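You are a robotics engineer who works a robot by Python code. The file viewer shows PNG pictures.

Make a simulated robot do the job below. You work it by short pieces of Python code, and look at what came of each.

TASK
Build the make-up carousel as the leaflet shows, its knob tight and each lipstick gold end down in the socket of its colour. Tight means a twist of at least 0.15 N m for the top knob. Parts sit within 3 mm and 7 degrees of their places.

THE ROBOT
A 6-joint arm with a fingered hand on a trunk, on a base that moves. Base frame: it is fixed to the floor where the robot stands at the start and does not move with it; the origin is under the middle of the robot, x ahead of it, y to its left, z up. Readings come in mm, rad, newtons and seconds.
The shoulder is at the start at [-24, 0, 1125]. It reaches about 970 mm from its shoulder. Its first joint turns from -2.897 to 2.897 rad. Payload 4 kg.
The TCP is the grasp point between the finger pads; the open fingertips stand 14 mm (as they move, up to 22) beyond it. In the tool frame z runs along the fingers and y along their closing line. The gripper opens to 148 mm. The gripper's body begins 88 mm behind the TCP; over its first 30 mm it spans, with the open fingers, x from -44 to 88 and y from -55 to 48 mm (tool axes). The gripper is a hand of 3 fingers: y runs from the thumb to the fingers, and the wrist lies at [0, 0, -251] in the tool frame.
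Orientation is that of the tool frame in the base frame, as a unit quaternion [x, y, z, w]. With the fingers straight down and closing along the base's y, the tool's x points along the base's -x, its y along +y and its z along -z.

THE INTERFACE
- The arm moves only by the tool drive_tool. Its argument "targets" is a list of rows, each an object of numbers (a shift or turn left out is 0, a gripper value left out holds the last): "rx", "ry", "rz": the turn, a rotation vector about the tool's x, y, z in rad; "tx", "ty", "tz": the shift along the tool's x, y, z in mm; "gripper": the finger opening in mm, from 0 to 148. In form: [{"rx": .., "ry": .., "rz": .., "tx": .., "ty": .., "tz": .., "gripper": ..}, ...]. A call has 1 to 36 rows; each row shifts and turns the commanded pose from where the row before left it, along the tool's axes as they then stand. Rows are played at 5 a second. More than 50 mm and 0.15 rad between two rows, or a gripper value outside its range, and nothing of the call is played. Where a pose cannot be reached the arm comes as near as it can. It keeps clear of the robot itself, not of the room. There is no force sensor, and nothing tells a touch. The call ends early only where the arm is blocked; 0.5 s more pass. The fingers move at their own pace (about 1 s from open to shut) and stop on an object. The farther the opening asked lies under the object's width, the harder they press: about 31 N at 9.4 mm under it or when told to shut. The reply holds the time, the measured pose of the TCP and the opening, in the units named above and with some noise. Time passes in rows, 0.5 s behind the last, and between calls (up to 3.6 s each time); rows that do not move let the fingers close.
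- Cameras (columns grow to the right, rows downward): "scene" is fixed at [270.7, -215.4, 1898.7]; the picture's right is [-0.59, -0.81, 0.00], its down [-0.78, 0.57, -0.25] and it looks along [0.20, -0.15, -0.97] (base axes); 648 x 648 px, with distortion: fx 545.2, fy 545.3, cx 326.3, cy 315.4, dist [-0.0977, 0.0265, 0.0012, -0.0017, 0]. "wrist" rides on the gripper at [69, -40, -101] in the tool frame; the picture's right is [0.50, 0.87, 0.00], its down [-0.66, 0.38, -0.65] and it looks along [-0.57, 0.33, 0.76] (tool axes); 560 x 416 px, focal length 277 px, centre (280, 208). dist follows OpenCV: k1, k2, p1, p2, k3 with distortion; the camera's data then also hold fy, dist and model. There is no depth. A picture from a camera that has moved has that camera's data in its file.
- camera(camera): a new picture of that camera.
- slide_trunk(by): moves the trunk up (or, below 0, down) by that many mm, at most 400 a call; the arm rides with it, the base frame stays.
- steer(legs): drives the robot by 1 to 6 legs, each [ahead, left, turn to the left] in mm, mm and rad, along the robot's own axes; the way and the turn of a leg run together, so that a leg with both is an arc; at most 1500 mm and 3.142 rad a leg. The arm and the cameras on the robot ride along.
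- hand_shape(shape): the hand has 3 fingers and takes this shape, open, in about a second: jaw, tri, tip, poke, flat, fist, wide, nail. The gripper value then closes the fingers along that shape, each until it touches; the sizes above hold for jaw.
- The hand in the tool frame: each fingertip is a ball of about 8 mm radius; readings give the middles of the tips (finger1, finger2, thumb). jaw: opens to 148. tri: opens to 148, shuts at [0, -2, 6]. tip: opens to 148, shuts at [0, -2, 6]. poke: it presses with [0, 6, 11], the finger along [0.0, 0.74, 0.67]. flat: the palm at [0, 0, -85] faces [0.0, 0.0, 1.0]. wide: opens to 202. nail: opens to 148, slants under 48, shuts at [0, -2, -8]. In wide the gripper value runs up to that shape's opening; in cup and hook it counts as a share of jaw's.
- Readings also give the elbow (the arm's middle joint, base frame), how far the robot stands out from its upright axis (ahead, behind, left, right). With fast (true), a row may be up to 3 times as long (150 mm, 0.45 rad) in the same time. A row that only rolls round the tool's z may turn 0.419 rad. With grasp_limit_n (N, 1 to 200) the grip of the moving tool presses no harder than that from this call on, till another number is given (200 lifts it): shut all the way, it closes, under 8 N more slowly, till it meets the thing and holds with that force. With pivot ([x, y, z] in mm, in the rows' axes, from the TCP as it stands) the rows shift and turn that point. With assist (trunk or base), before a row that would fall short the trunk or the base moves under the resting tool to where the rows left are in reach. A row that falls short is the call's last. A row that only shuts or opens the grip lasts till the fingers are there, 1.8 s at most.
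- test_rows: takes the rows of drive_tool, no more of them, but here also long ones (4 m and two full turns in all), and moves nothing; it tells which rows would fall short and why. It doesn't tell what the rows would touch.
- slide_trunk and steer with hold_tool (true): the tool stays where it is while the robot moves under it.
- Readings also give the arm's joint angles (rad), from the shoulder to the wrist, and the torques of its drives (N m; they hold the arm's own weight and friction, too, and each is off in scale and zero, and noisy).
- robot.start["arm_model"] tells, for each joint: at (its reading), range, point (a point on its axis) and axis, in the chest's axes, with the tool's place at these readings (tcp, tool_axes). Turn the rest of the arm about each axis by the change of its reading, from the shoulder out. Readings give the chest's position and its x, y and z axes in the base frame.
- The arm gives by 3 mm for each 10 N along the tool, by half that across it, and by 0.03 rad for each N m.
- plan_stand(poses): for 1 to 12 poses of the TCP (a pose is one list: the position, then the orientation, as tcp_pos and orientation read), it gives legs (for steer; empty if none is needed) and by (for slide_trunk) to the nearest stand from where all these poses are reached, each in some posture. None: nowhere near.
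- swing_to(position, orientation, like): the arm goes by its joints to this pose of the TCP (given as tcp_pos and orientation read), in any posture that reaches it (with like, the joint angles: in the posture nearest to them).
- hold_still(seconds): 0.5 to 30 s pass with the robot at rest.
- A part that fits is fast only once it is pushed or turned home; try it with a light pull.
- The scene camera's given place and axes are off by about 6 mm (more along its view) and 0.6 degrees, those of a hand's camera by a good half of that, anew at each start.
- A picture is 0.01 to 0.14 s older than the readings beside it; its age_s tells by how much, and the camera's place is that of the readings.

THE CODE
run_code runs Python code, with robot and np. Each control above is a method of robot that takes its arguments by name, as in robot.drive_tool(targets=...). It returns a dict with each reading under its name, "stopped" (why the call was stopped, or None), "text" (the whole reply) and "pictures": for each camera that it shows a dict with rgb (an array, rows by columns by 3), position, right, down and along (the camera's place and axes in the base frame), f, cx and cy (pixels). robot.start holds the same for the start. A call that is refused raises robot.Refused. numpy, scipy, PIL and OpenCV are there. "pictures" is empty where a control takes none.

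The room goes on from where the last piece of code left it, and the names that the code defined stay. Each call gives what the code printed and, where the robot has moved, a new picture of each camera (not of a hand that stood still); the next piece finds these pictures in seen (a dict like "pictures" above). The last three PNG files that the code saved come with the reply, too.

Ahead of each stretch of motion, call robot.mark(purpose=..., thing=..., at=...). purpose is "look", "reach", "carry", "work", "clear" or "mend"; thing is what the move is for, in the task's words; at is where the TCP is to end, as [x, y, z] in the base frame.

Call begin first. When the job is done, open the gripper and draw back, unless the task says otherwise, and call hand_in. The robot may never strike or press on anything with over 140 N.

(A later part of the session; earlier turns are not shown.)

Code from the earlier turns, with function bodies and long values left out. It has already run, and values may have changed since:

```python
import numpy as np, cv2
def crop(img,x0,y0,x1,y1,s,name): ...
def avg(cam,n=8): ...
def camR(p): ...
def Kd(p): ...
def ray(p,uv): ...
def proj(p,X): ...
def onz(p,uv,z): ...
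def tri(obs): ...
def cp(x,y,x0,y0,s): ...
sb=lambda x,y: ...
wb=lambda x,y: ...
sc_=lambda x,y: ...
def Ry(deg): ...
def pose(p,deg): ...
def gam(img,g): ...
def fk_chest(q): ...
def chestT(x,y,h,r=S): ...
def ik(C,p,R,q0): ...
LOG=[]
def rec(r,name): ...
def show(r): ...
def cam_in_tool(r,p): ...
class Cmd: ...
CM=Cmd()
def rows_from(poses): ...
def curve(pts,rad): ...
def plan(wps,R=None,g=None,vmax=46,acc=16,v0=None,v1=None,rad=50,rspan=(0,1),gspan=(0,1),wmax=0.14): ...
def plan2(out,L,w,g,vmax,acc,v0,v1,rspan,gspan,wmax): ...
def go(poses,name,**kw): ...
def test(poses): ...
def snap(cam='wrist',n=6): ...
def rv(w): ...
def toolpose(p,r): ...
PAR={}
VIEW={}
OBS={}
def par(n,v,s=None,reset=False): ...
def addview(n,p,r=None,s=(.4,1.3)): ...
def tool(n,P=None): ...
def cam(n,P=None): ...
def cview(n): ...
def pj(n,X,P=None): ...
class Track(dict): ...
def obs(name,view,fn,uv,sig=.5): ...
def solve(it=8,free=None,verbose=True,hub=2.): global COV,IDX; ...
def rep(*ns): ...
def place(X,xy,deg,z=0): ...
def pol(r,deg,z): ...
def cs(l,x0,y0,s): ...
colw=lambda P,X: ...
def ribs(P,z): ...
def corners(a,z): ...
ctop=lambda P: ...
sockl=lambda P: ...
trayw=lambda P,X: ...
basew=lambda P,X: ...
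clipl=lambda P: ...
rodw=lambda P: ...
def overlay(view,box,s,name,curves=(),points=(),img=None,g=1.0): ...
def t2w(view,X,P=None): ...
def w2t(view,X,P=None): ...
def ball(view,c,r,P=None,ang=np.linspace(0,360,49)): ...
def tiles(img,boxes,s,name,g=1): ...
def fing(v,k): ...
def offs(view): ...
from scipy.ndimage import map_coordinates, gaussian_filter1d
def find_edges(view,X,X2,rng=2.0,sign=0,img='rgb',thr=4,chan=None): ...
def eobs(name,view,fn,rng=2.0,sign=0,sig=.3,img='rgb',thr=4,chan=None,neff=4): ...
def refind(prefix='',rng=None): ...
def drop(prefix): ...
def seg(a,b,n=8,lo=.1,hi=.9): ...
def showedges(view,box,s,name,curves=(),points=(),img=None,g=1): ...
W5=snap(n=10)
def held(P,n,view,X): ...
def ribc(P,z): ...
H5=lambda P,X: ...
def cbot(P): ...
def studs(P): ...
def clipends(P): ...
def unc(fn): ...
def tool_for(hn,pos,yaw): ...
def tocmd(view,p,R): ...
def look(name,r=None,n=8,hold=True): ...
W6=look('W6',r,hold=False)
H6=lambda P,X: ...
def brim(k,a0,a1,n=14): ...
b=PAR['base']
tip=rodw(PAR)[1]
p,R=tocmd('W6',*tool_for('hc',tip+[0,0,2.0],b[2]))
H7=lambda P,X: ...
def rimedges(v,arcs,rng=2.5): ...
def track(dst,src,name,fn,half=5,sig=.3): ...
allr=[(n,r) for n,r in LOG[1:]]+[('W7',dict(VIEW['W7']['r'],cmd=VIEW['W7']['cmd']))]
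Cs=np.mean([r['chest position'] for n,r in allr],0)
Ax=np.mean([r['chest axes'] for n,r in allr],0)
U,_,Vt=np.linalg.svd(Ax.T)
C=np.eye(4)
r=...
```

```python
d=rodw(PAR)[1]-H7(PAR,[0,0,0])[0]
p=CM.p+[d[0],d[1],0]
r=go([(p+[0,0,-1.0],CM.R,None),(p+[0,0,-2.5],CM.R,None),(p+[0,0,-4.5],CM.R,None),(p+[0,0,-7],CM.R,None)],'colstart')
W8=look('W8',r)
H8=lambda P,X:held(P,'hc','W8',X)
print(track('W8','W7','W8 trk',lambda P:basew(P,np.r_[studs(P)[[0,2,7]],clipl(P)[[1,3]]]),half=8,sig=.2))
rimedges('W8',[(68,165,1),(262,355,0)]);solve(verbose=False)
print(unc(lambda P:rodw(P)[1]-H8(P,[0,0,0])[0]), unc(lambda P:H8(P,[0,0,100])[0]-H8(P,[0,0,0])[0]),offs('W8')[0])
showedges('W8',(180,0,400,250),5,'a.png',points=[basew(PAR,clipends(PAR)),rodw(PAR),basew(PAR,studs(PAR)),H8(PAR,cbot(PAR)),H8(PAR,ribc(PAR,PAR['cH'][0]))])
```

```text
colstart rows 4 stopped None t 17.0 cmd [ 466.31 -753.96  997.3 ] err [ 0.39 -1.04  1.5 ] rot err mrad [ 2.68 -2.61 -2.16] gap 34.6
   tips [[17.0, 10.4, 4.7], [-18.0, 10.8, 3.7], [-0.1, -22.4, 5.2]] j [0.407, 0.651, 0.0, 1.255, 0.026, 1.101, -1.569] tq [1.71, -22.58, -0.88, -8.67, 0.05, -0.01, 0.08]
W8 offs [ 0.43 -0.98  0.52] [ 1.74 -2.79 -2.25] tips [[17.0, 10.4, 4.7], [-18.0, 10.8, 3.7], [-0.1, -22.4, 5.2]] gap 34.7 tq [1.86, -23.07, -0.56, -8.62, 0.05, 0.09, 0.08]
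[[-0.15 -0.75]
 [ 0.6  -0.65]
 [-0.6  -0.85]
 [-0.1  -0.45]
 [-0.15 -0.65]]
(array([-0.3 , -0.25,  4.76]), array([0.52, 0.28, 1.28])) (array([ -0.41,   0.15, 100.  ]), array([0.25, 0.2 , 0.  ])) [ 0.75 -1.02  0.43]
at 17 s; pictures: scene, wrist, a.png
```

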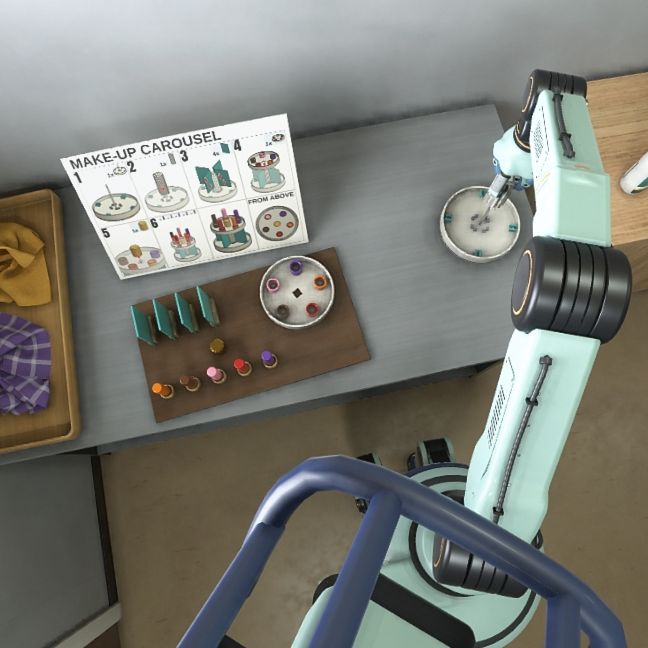

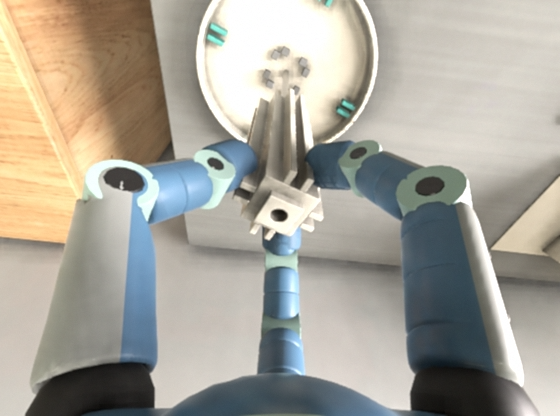

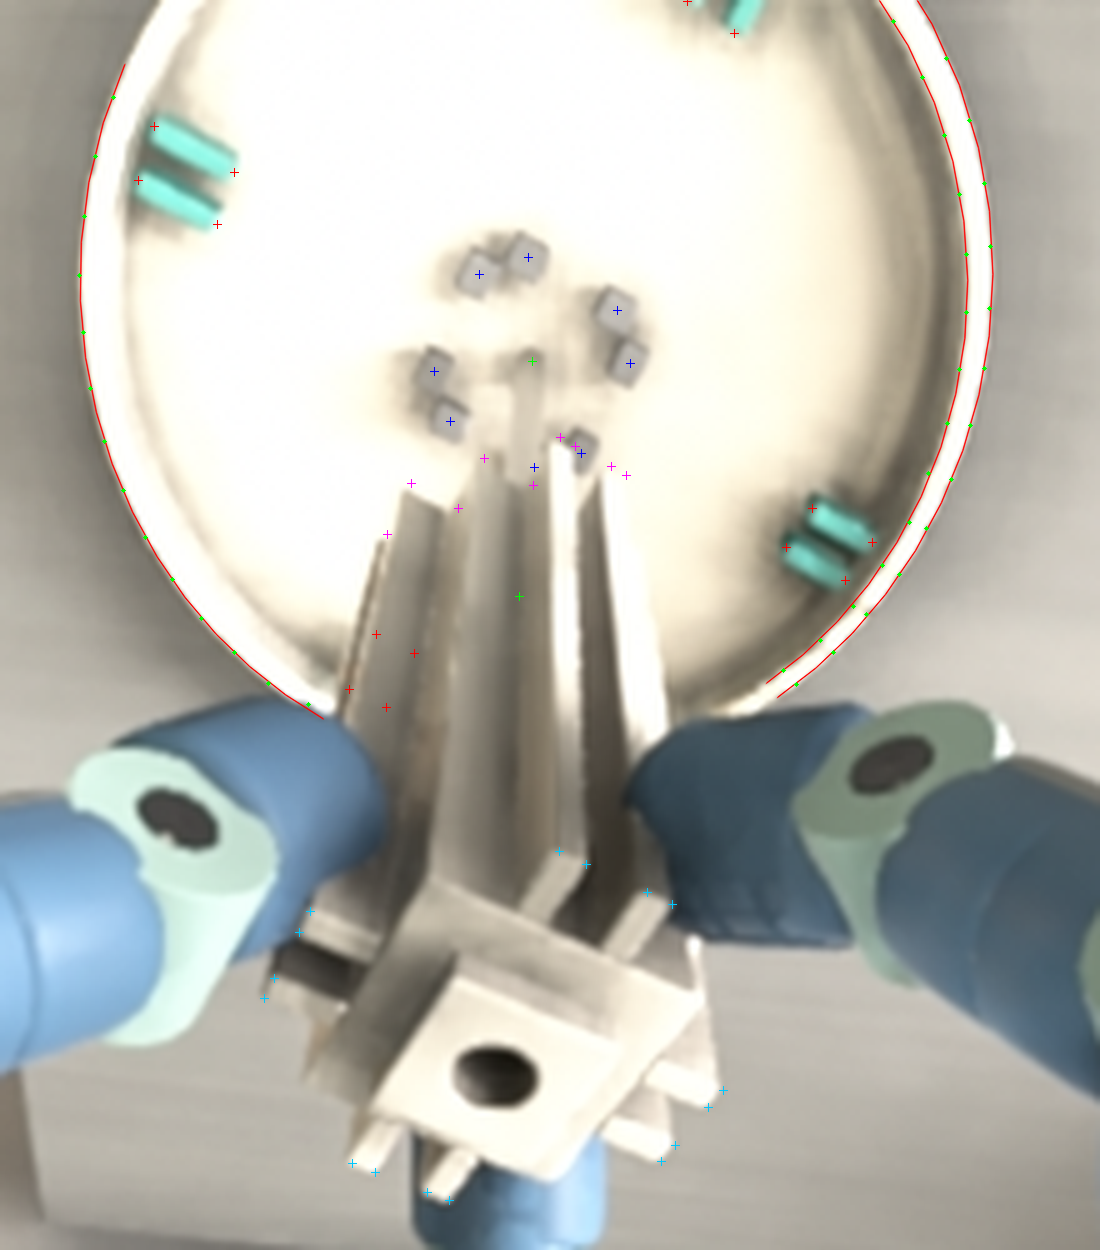

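```python
def coledges(v,hn,rng=2):
    Hh=lambda P,X:held(P,hn,v,X)
    def ve(i,z0,z1): return lambda P:Hh(P,seg(ribc(P,z0)[i],ribc(P,z1)[i],8,0,1))
    eobs(v+' ce0',v,ve(0,3,50),rng);eobs(v+' ce1',v,ve(1,15,60),rng);eobs(v+' ce2',v,ve(2,8,60),rng);eobs(v+' ce15',v,ve(15,3,55),rng)
    eobs(v+' ceb',v,lambda P:Hh(P,seg(cbot(P)[4],cbot(P)[7],4,.15,.85)),rng)
    eobs(v+' ceh',v,lambda P:Hh(P,pol(P['chr'][0],np.linspace(0,360,17),P['cH'][0]+P['chp'][0])),rng,1)
    for i in (0,1): eobs(v+f' cet{i}',v,lambda P,i=i:Hh(P,seg(*corners(P['ca'][0],P['cH'][0])[[i,i+1]],6)),rng)
    for i in (7,8,11): eobs(v+f' cer{i}',v,lambda P,i=i:Hh(P,seg(ribc(P,P['cH'][0])[i],ribc(P,P['cH'][0])[i]*([1,.66,1] if i<8 else [.66,1,1]),3)),rng)
par('chr',3.5)
par('hc8',PAR['hc'],[2,2,2,2,2,2]);par('hc7',PAR['hc'],[2,2,2,2,2,2])
for it in range(2):
    coledges('W8','hc8');coledges('W7','hc7');solve(verbose=False)
rep('hc','hc7','hc8','chr')
H8=lambda P,X:held(P,'hc8','W8',X)
print(unc(lambda P:rodw(P)[1]-H8(P,[0,0,4.8])[0]), unc(lambda P:H8(P,[0,0,100])[0]-H8(P,[0,0,0])[0]))
showedges('W8',(220,80,340,250),7,'a.png',points=[H8(PAR,cbot(PAR)),H8(PAR,ribc(PAR,PAR['cH'][0]))])
```

```text
no edge W8 ce2
hc [ 0.68  2.16 90.62 -1.69  0.52 -2.43] +- [0.7  0.42 1.26 0.1  0.12 0.17]
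hc7 [ 0.76  1.91 89.3  -1.95 -0.03 -3.08] +- [0.7  0.41 1.24 0.13 0.14 0.23]
hc8 [-0.11  1.09 89.05 -1.59 -0.58 -2.11] +- [0.7  0.42 1.24 0.13 0.14 0.23]
chr [3.61] +- [0.06]
(array([-0.11,  1.  , -1.53]), array([0.49, 0.28, 1.19])) (array([-1.59,  1.7 , 99.97]), array([0.3 , 0.22, 0.01]))
at 17 s; pictures: a.png
```

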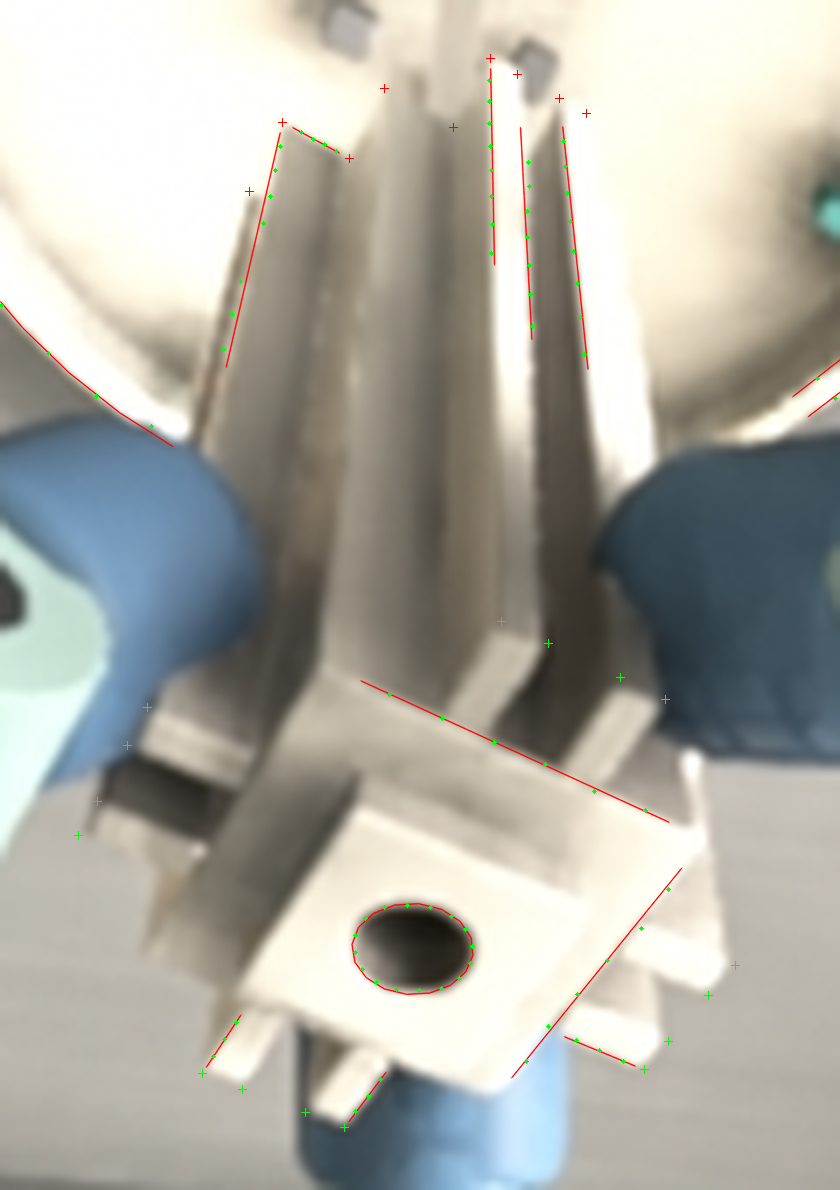

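```python
drop('W8 ce');drop('W7 ce');solve(verbose=False)
H8=lambda P,X:held(P,'hc','W8',X)
zb=H8(PAR,[0,0,0])[0][2];dz=zb-(PAR['bzf'][0]+9);print(dz)
ps=plan([CM.p+[0.1,-0.5,-15],CM.p+[0.1,-0.5,-dz]],vmax=17,acc=4,v0=3,rad=5)
r=go(ps,'coldown')
W9=look('W9',r,hold=False)
H9=lambda P,X:held(P,'hc','W9',X)
showedges('W9',(180,40,400,250),5.5,'a.png',points=[basew(PAR,clipends(PAR)),rodw(PAR),basew(PAR,studs(PAR)),H9(PAR,cbot(PAR)),H9(PAR,ribc(PAR,PAR['cH'][0]))],img=W9['dark'])
```

```text
101.10196744810162
coldown rows 9 stopped None t 19.7 cmd [ 466.41 -754.46  896.2 ] err [0.79 0.16 0.7 ] rot err mrad [ 2.68 -2.61 -2.16] gap 34.7
   tips [[17.0, 10.4, 4.7], [-18.0, 10.8, 3.7], [-0.1, -22.4, 5.2]] j [0.398, 0.782, 0.0, 1.318, 0.03, 0.906, -1.567] tq [1.75, -23.59, -0.65, -8.36, 0.06, -0.04, 0.1]
W9 offs [ 0.77 -0.08  0.15] [ 1.5  -3.6  -1.99] tips [[17.0, 10.4, 4.7], [-18.0, 10.8, 3.7], [-0.1, -22.4, 5.2]] gap 34.7 tq [1.75, -23.59, -0.65, -8.36, 0.06, -0.04, 0.1]
at 20 s; pictures: scene, wrist, a.png
```

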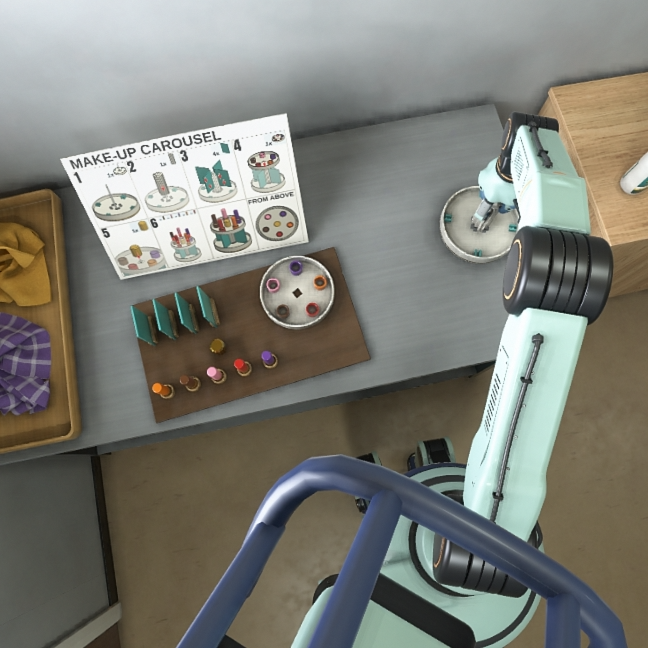

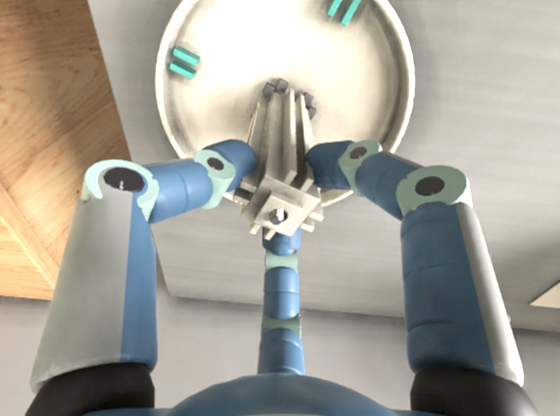

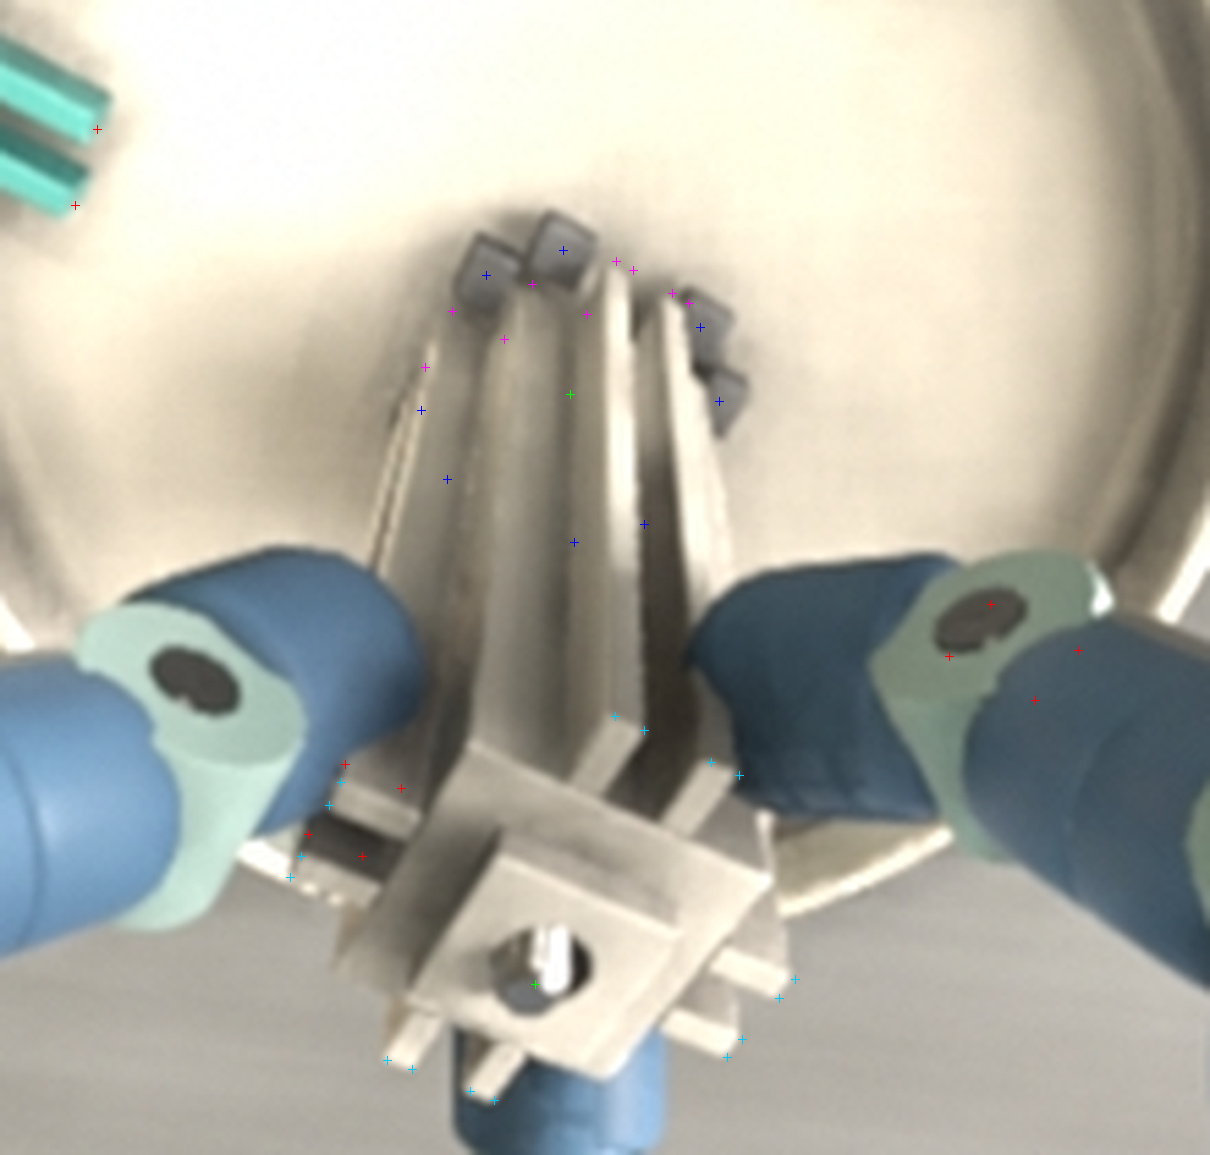

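```python
A9=(180,40,5.5)
obs('W9 studs','W9',lambda P:basew(P,studs(P)[[0,1]]),cs([(487,274),(562,249)],*A9),.5)
obs('W9 rod','W9',lambda P:rodw(P)[1],cp(529,980,*A9),.6)
rimedges('W9',[(85,160,1),(265,335,1)]);solve(verbose=False);rep('base','bzf','rod','hc')
robot.mark(purpose='work',thing='column',at=[float(x) for x in CM.p+[0,0,-10]])
ps=[(CM.p+[0,0,-z],CM.R,None) for z in (3,6,9,11.5,13.5)]
r=go(ps,'colseat')
W10=look('W10',r,hold=False)
H10=lambda P,X:held(P,'hc','W10',X)
showedges('W10',(180,40,400,250),5.5,'a.png',points=[basew(PAR,clipends(PAR)),rodw(PAR),basew(PAR,studs(PAR)),H10(PAR,cbot(PAR)),H10(PAR,ribc(PAR,PAR['cH'][0]))],img=W10['dark'])
print(H10(PAR,[0,0,0]))
```

```text
base [ 467.07 -756.    -45.37] +- [0.89 0.36 0.11]
bzf [797.68] +- [2.41]
rod [114.76] +- [0.97]
hc [ 0.58  2.18 89.64 -1.67  0.5  -2.46] +- [0.84 0.5  2.44 0.1  0.13 0.16]
colseat rows 5 stopped None t 21.0 cmd [ 466.41 -754.46  882.7 ] err [0.79 0.36 9.3 ] rot err mrad [-2.4  -9.1  -2.02] gap 34.9
   tips [[16.6, 8.2, 2.6], [-19.1, 10.8, 3.5], [0.3, -22.5, 5.0]] j [0.4, 0.792, 0.0, 1.316, 0.031, 0.894, -1.569] tq [0.93, -12.64, -0.84, -3.2, 0.24, -0.7, 0.05]
W10 offs [1.31 0.44 8.56] [-2.21 -9.08 -1.52] tips [[16.6, 8.2, 2.6], [-19.1, 10.8, 3.5], [0.3, -22.5, 5.0]] gap 34.9 tq [0.93, -12.64, -0.84, -3.2, 0.24, -0.7, 0.05]
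[[ 468.43 -755.02  801.6 ]]
at 21 s; pictures: scene, wrist, a.png
```

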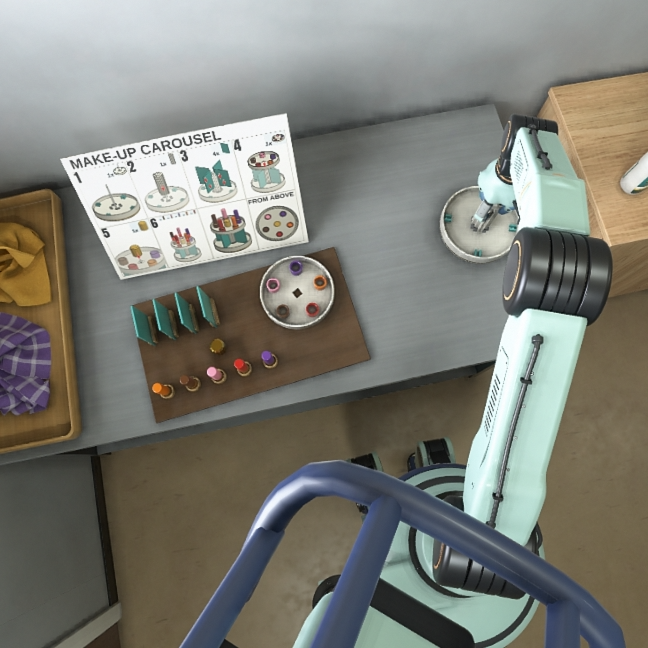

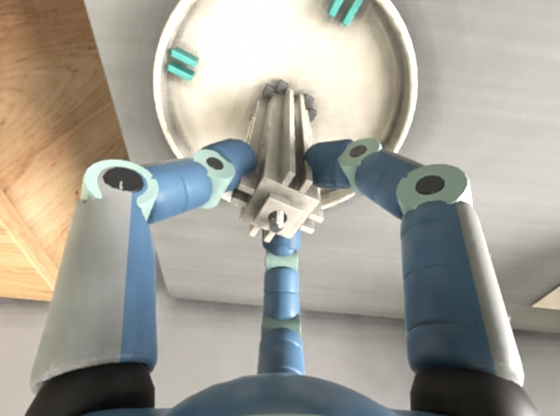

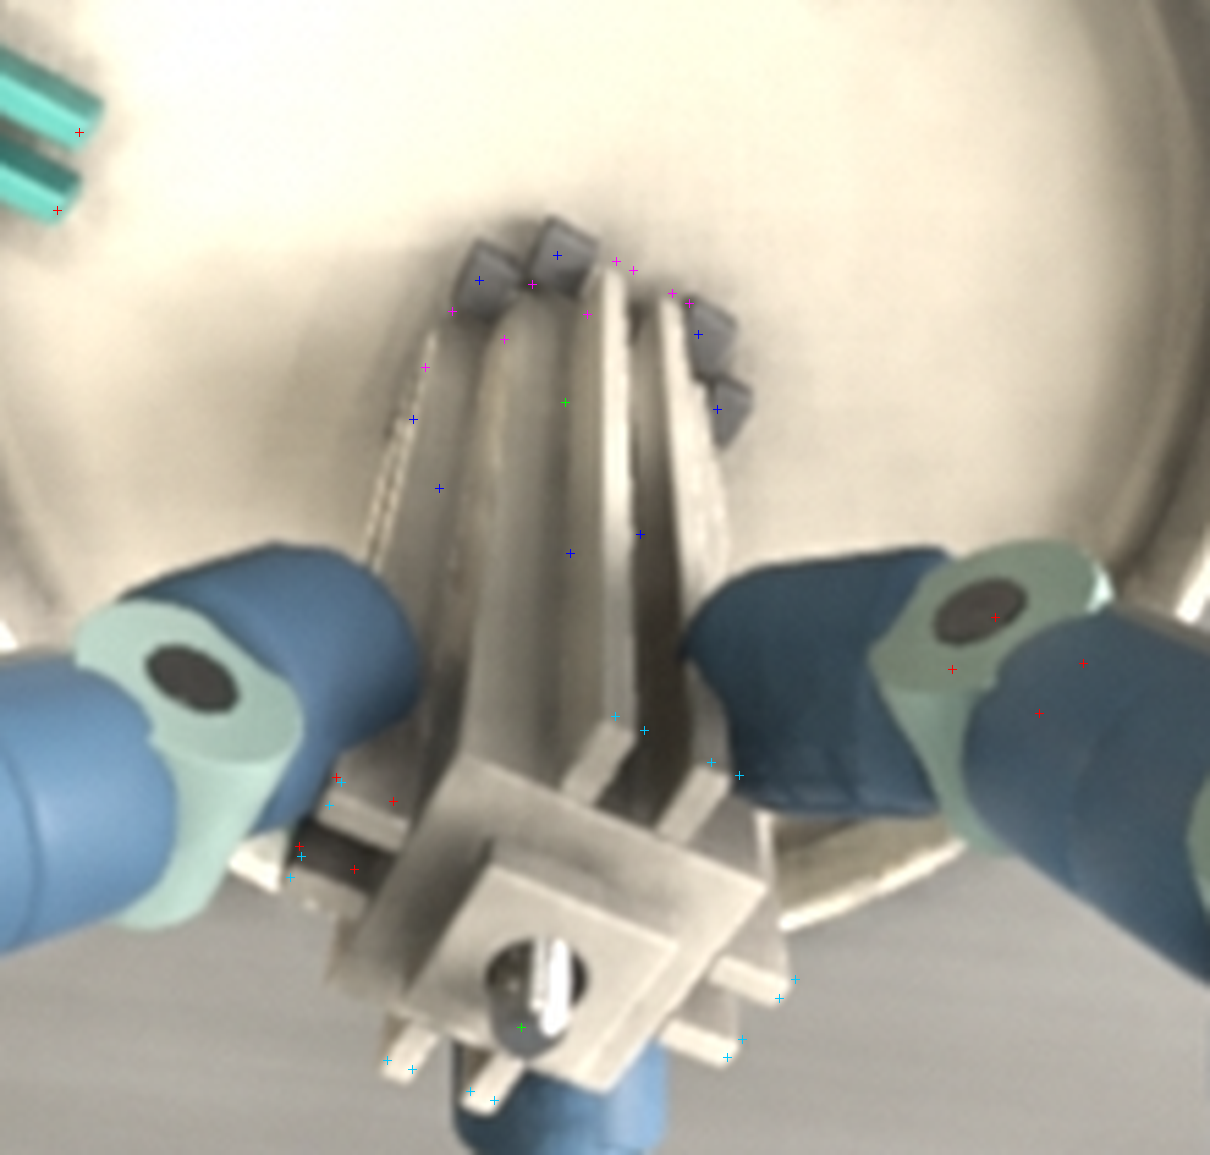

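```python
rimedges('W10',[(85,160,1),(265,335,1)]);solve(verbose=False)
overlay('W10',(245,70,325,130),16,'a.png',img=W10['rgb'],g=.8)
overlay('W10',(230,160,330,250),12,'b.png',img=W10['dark'])
tiles(W10['dark'],[(160,38,210,88),(320,0,370,50)],12,'c.png')
print(LOG[-1][1]['text'])
```

```text
time_s: 21.0
tcp_pos: [467.2, -754.1, 892.0]
orientation: [0.408, 0.913, -0.016, 0.004]
finger_gap: 34.9
shape: jaw
fingertips: [[16.6, 8.2, 2.6], [-19.1, 10.8, 3.5], [0.3, -22.5, 5.0]]
joint angles: [0.4, 0.792, 0.0, 1.316, 0.031, 0.894, -1.569]
joint torques: [0.93, -12.64, -0.84, -3.2, 0.24, -0.7, 0.05]
elbow: [273.2, -523.6, 1326.5]
joints allow a turn about the tool's z of: [4.538, -1.396]
trunk travel left (down, up): [-275.0, 42.0]
robot x, y, heading: [71.3, -308.1, -0.42]
stands out: [610.0, 279.0, 360.0, 308.0]
chest position: [20.2, -285.4, 1130.2]
chest axes: [[0.904, -0.407, -0.1305], [0.4105, 0.9119, -0.0006], [0.1193, -0.053, 0.9914]]
at 21 s; pictures: a.png, b.png, c.png
```

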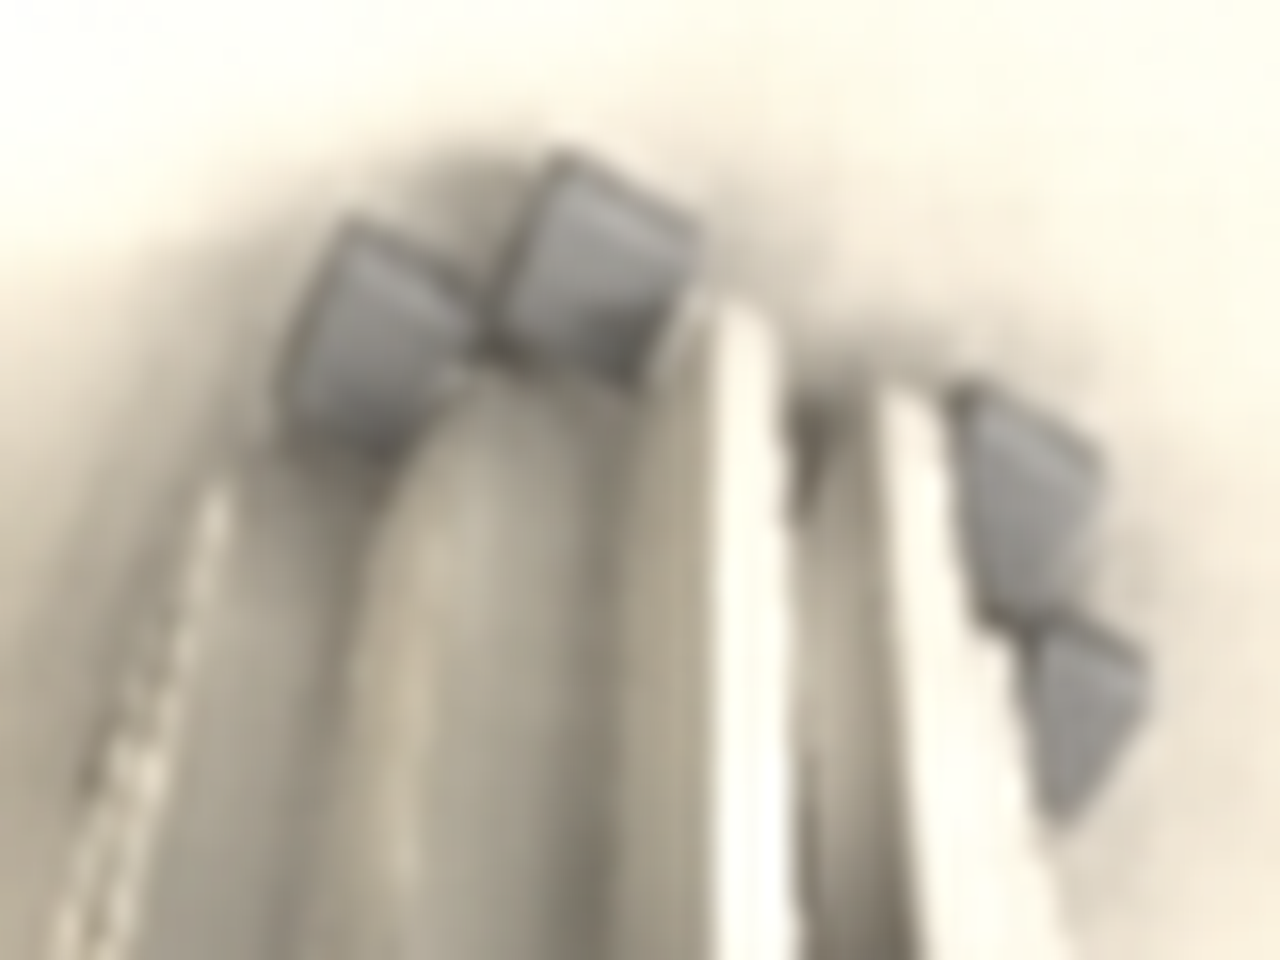

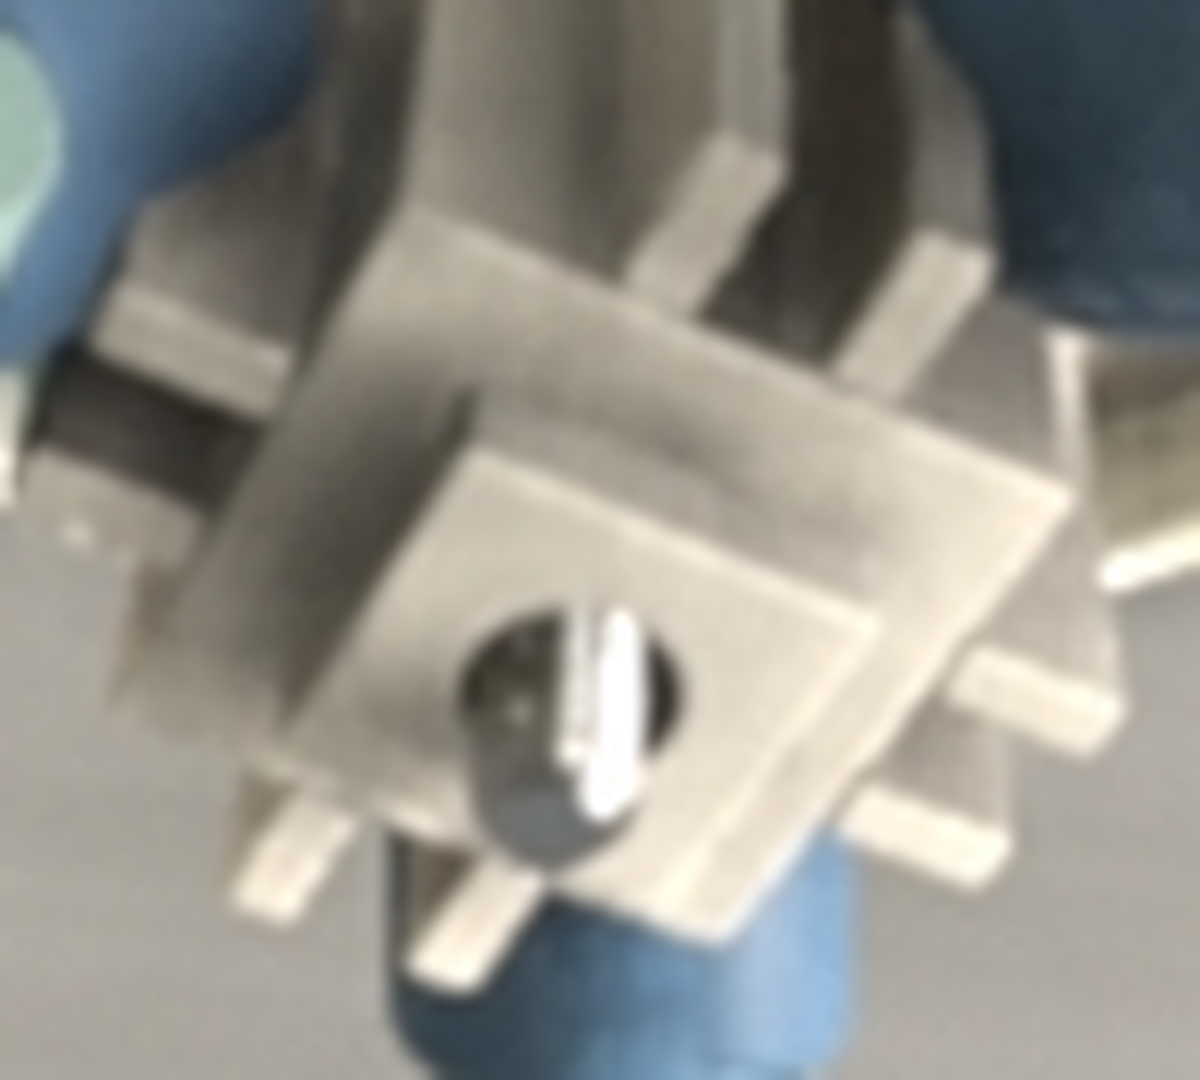

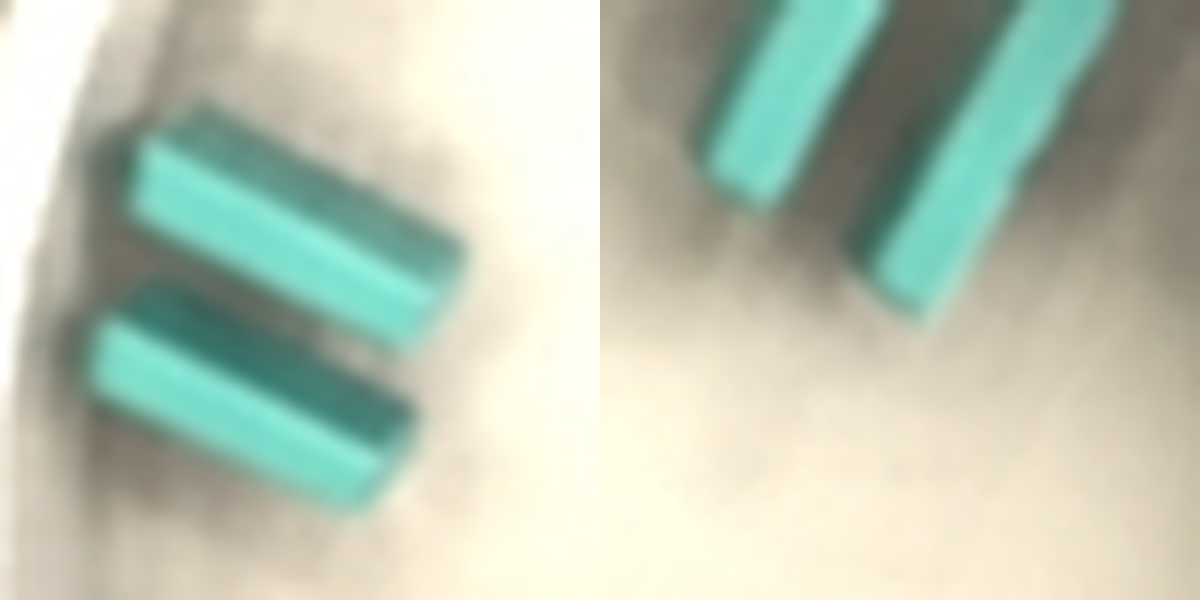

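```python
par('hc10',PAR['hc'],[3,3,3,3,3,3]);H10=lambda P,X:held(P,'hc10','W10',X)
Bq=(230,160,12);Aq=(245,70,16)
obs('W10 ribs','W10',lambda P:H10(P,ribc(P,P['cH'][0])[[0,1,2,3,4,5,6,7,8,9,10,11,13,14,15]]),cs([(724,135),(783,160),(930,232),(993,257),(1127,714),(1090,757),(1013,845),(976,889),(465,995),(408,968),(290,926),(232,900),(42,447),(90,345),(122,288)],*Bq),.4)
obs('W10 cor','W10',lambda P:H10(P,corners(P['ca'][0],P['cH'][0])),cs([(408,200),(1074,494),(722,948),(108,700)],*Bq),.6)
obs('W10 peg','W10',lambda P:H10(P,corners(P['cpg'][0],P['cH'][0]+P['chp'][0])[[0,1,3]]),cs([(474,450),(877,626),(282,752)],*Bq),.5)
obs('W10 hole','W10',lambda P:H10(P,[0,0,P['cH'][0]+P['chp'][0]]),cp(570,693,*Bq),.3)
obs('W10 cbot','W10',lambda P:H10(P,cbot(P)[[0,1,2,3]]),cs([(722,293),(773,316),(880,378),(935,400)],*Aq),.5)
obs('W10 rod','W10',lambda P:rodw(P)[1],cp(553,812,*Bq),.7)
par('bct',1.75,.3)
def clipc(P,z=None):
    R=P['bRc'][0];z=P['bzc'][0] if z is None else z;l,w=P['bcl'];t=P['bct'][0]
    q=[[R+a*l,b,z] for b in (-w-t,-w+t,w-t,w+t) for a in (-1,1)]
    return np.vstack([place(q,(0,0),a) for a in (0,90,180,270)])
obs('W10 clipL','W10',lambda P:basew(P,np.r_[clipc(P)[24:32],clipc(P,0)[[24,25,28,29]]]),cs([(440,295),(148,138),(405,352),(128,205),(385,462),(103,318),(350,517),(87,378),(468,255),(205,102),(418,412),(160,283)],160,38,12),.4)
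obs('W10 clipT','W10',lambda P:basew(P,clipc(P)[[22,20,18,16]]),cs([(108,172),(167,208),(273,272),(330,312)],320,0,12),.4)
par('bsh',3.1,.5)
def studc(P,i,sx,sy,z): s=studs(P)[i];return [s[0]+sx*P['bsh'][0],s[1]+sy*P['bsh'][0],z]
obs('W10 studs','W10',lambda P:basew(P,[studc(P,0,-1,-1,0),studc(P,1,-1,-1,0),studc(P,1,-1,1,0),studc(P,2,-1,-1,0),studc(P,2,-1,1,0),studc(P,3,-1,1,0),studc(P,3,1,1,P['bs'][2]),studc(P,0,1,-1,P['bs'][2])]),cs([(350,212),(565,145),(700,220),(963,375),(1105,456),(1153,663),(1062,832),(290,420)],*Aq),.5)
solve();rep('hc10','base','bzf','rod','bs','bsh','bcl','bct','bzc','ca','cb','cw','crt','cpg','cH','chp')
def inbase(P,X): 
    b=P['base'];return place(np.atleast_2d(X)-[b[0],b[1],P['bzf'][0]],(0,0),-b[2])
print(unc(lambda P:inbase(P,H10(P,[0,0,0]))),unc(lambda P:inbase(P,H10(P,[0,0,100]))),unc(lambda P:np.degrees((lambda d:np.arctan2(d[1],d[0]))(np.diff(inbase(P,H10(P,[[0,0,0],[10,0,0]])),axis=0)[0]))))
sq=lambda i:basew(PAR,[studc(PAR,i,a,b_,PAR['bs'][2]) for a,b_ in [(-1,-1),(-1,1),(1,1),(1,-1),(-1,-1)]])
a=PAR['ca'][0];w=PAR['cw'][0]+PAR['crt'][0];bb=PAR['cb'][0]
outl=np.vstack([place([[-a,-a,0],[-a,-w,0],[-bb,-w,0],[-bb,w,0],[-a,w,0],[-a,a,0]],(0,0),k) for k in (0,-90,-180,-270)])
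overlay('W10',(245,70,325,150),13,'a.png',[H10(PAR,outl)]+[sq(i) for i in range(8)],img=W10['rgb'],g=.8)
```

```text
{'W2 ribs': 1.0, 'W2 cor': 0.7, 'W2 cbot': 0.5, 'W2 hole': 0.1, 'W0 hole': 0.2, 'S hole': 0.5, 'S lpurple': 0.2, 'W0 lpurple': 0.3, 'S lred': 0.0, 'W0 lred': 0.0, 'S lpink': 0.2, 'W0 lpink': 0.2, 'S lbrown': 0.2, 'W0 lbrown': 0.3, 'S lorange': 0.1, 'W0 lorange': 0.2, 'W2 lpurple': 0.2, 'W2 sock': 0.8, 'W0 sock': 1.0, 'S sock': 0.6, 'W2 thole': 0.5, 'S thole': 0.9, 'W1 clips': 0.8, 'S clips': 0.7, 'W1 rod': 1.2, 'S rod': 0.4, 'W2 knob': 0.1, 'S knob': 0.2, 'Sm1': 0.5, 'W0m1': 0.8, 'Sm2': 0.4, 'W0m2': 0.2, 'Sm3': 0.5, 'W1m3': 0.6, 'fa': 1.4, 'fb': 0.3, 'fc': 0.8, 'fd': 0.3, 'fe': 0.0, 'ff': 0.3, 'W3 ribs': 0.8, 'W3 cor': 0.8, 'W3 hole': 0.7, 'W3 lpurple': 0.1, 'W3 thole': 0.7, 'W3 sock': 0.8, 'W3 peg': 0.4, 'W3 cbot': 0.6, 'W5 ribs': 0.5, 'W5 cor': 1.3, 'W5 peg': 1.0, 'W5 hole': 0.6, 'W5 cbot': 0.7, 'W5 studs': 0.6, 'W5 rod': 0.2, 'W5 clips': 0.9, 'W6 studs': 0.5, 'W6 clips': 0.8, 'W6 rimo0': 0.2, 'W6 rimi0': 0.3, 'W6 rimo1': 0.2, 'W5 rimo0': 0.3, 'W5 rimi0': 0.3, 'W5 rimo1': 0.5, 'W1 rimo0': 0.4, 'W1 rimi0': 0.6, 'W1 rimo1': 0.3, 'W1 rimo2': 0.5, 'S rimo0': 0.2, 'S rimi1': 0.4, 'W7 trk': 1.5, 'W7 rimo0': 1.1, 'W7 rimi0': 0.2, 'W7 rimo1': 0.3, 'W8 trk': 1.4, 'W8 rimo0': 0.4, 'W8 rimi0': 0.3, 'W8 rimo1': 0.5, 'W9 studs': 0.9, 'W9 rod': 1.2, 'W9 rimo0': 0.6, 'W9 rimi0': 1.3, 'W9 rimo1': 0.5, 'W9 rimi1': 0.8, 'W10 rimo0': 0.5, 'W10 rimi0': 1.3, 'W10 rimo1': 0.4, 'W10 rimi1': 1.2, 'W10 ribs': 0.8, 'W10 cor': 0.7, 'W10 peg': 0.5, 'W10 hole': 1.0, 'W10 cbot': 0.5, 'W10 rod': 0.7, 'W10 clipL': 1.1, 'W10 clipT': 0.9, 'W10 studs': 1.5}
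hc10 [-0.22  1.3  88.81 -1.57  0.01 -2.99] +- [0.8  0.49 1.88 0.12 0.12 0.14]
base [ 467.47 -756.02  -45.32] +- [0.84 0.34 0.08]
bzf [797.53] +- [1.88]
rod [114.36] +- [0.47]
bs [16.72  9.79  3.61] +- [0.1  0.09 0.51]
bsh [3.22] +- [0.1]
bcl [7.35 4.62] +- [0.06 0.06]
bct [1.63] +- [0.06]
bzc [8.29] +- [0.32]
ca [12.73] +- [0.08]
cb [19.85] +- [0.11]
cw [3.9] +- [0.04]
crt [1.22] +- [0.04]
cpg [7.64] +- [0.07]
cH [100.43] +- [0.61]
chp [4.4] +- [0.09]
(array([ 0.54, -0.39,  5.47]), array([0.43, 0.26, 1.08])) (array([ -1.47,  -0.34, 105.45]), array([0.47, 0.25, 1.08])) (array([0.17]), array([0.15]))
at 21 s; pictures: a.png
```

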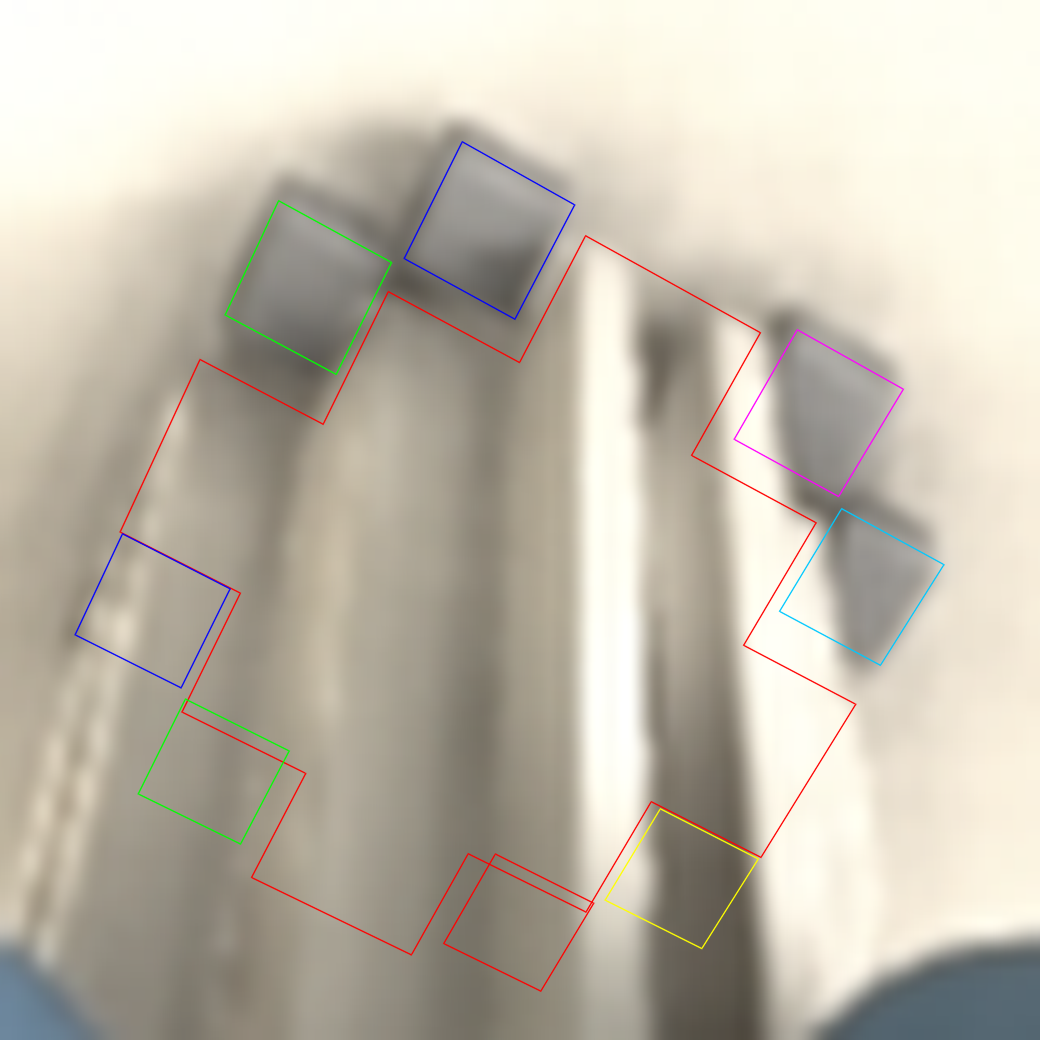

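```python
b=PAR['base']
def cmd_at(hn,view,loc,dyaw=0):
    return tocmd(view,*tool_for(hn,basew(PAR,loc)[0],PAR['base'][2]+dyaw))
p,R=cmd_at('hc10','W9',[-0.2,0,6.3]);print(p-CM.p,(R*CM.R.inv()).as_rotvec()*1e3)
robot.mark(purpose='mend',thing='column',at=[float(x) for x in p-[0,0,6]])
ps=[(np.r_[CM.p[:2],p[2]],CM.R,None),(p,R,None),(p,R,None)]+[(p+[0,0,-z],R,None) for z in (2,4,6,8)]
r=go(ps,'colseat2')
W11=look('W11',r,hold=False)
H11=lambda P,X:held(P,'hc10','W11',X)
print(inbase(PAR,H11(PAR,[[0,0,0],[0,0,100]])))
showedges('W11',(180,40,400,250),5.5,'a.png',points=[basew(PAR,clipends(PAR)),rodw(PAR),basew(PAR,studs(PAR)),H11(PAR,cbot(PAR)),H11(PAR,ribc(PAR,PAR['cH'][0]))],img=W11['dark'])
```

```text
[ 0.65 -0.34  9.83] [10.49  7.73 -3.05]
colseat2 rows 7 stopped None t 22.6 cmd [ 467.05 -754.8   884.52] err [ 0.35 -1.1   7.88] rot err mrad [-4.56 -3.03  0.76] gap 35.4
   tips [[17.0, 10.6, 2.6], [-19.3, 10.9, 4.0], [0.3, -22.5, 5.0]] j [0.398, 0.801, 0.0, 1.297, 0.028, 0.918, -1.564] tq [0.72, -13.51, -0.72, -3.64, 0.42, -0.42, 0.0]
W11 offs [ 0.61 -1.18  8.3 ] [-4.28 -4.35  0.3 ] tips [[17.0, 10.6, 2.6], [-19.3, 10.9, 4.0], [0.3, -22.5, 5.0]] gap 35.4 tq [0.72, -13.51, -0.72, -3.64, 0.42, -0.42, 0.0]
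[[  0.75  -1.18   6.49]
 [  0.3   -0.96 106.49]]
at 23 s; pictures: scene, wrist, a.png
```

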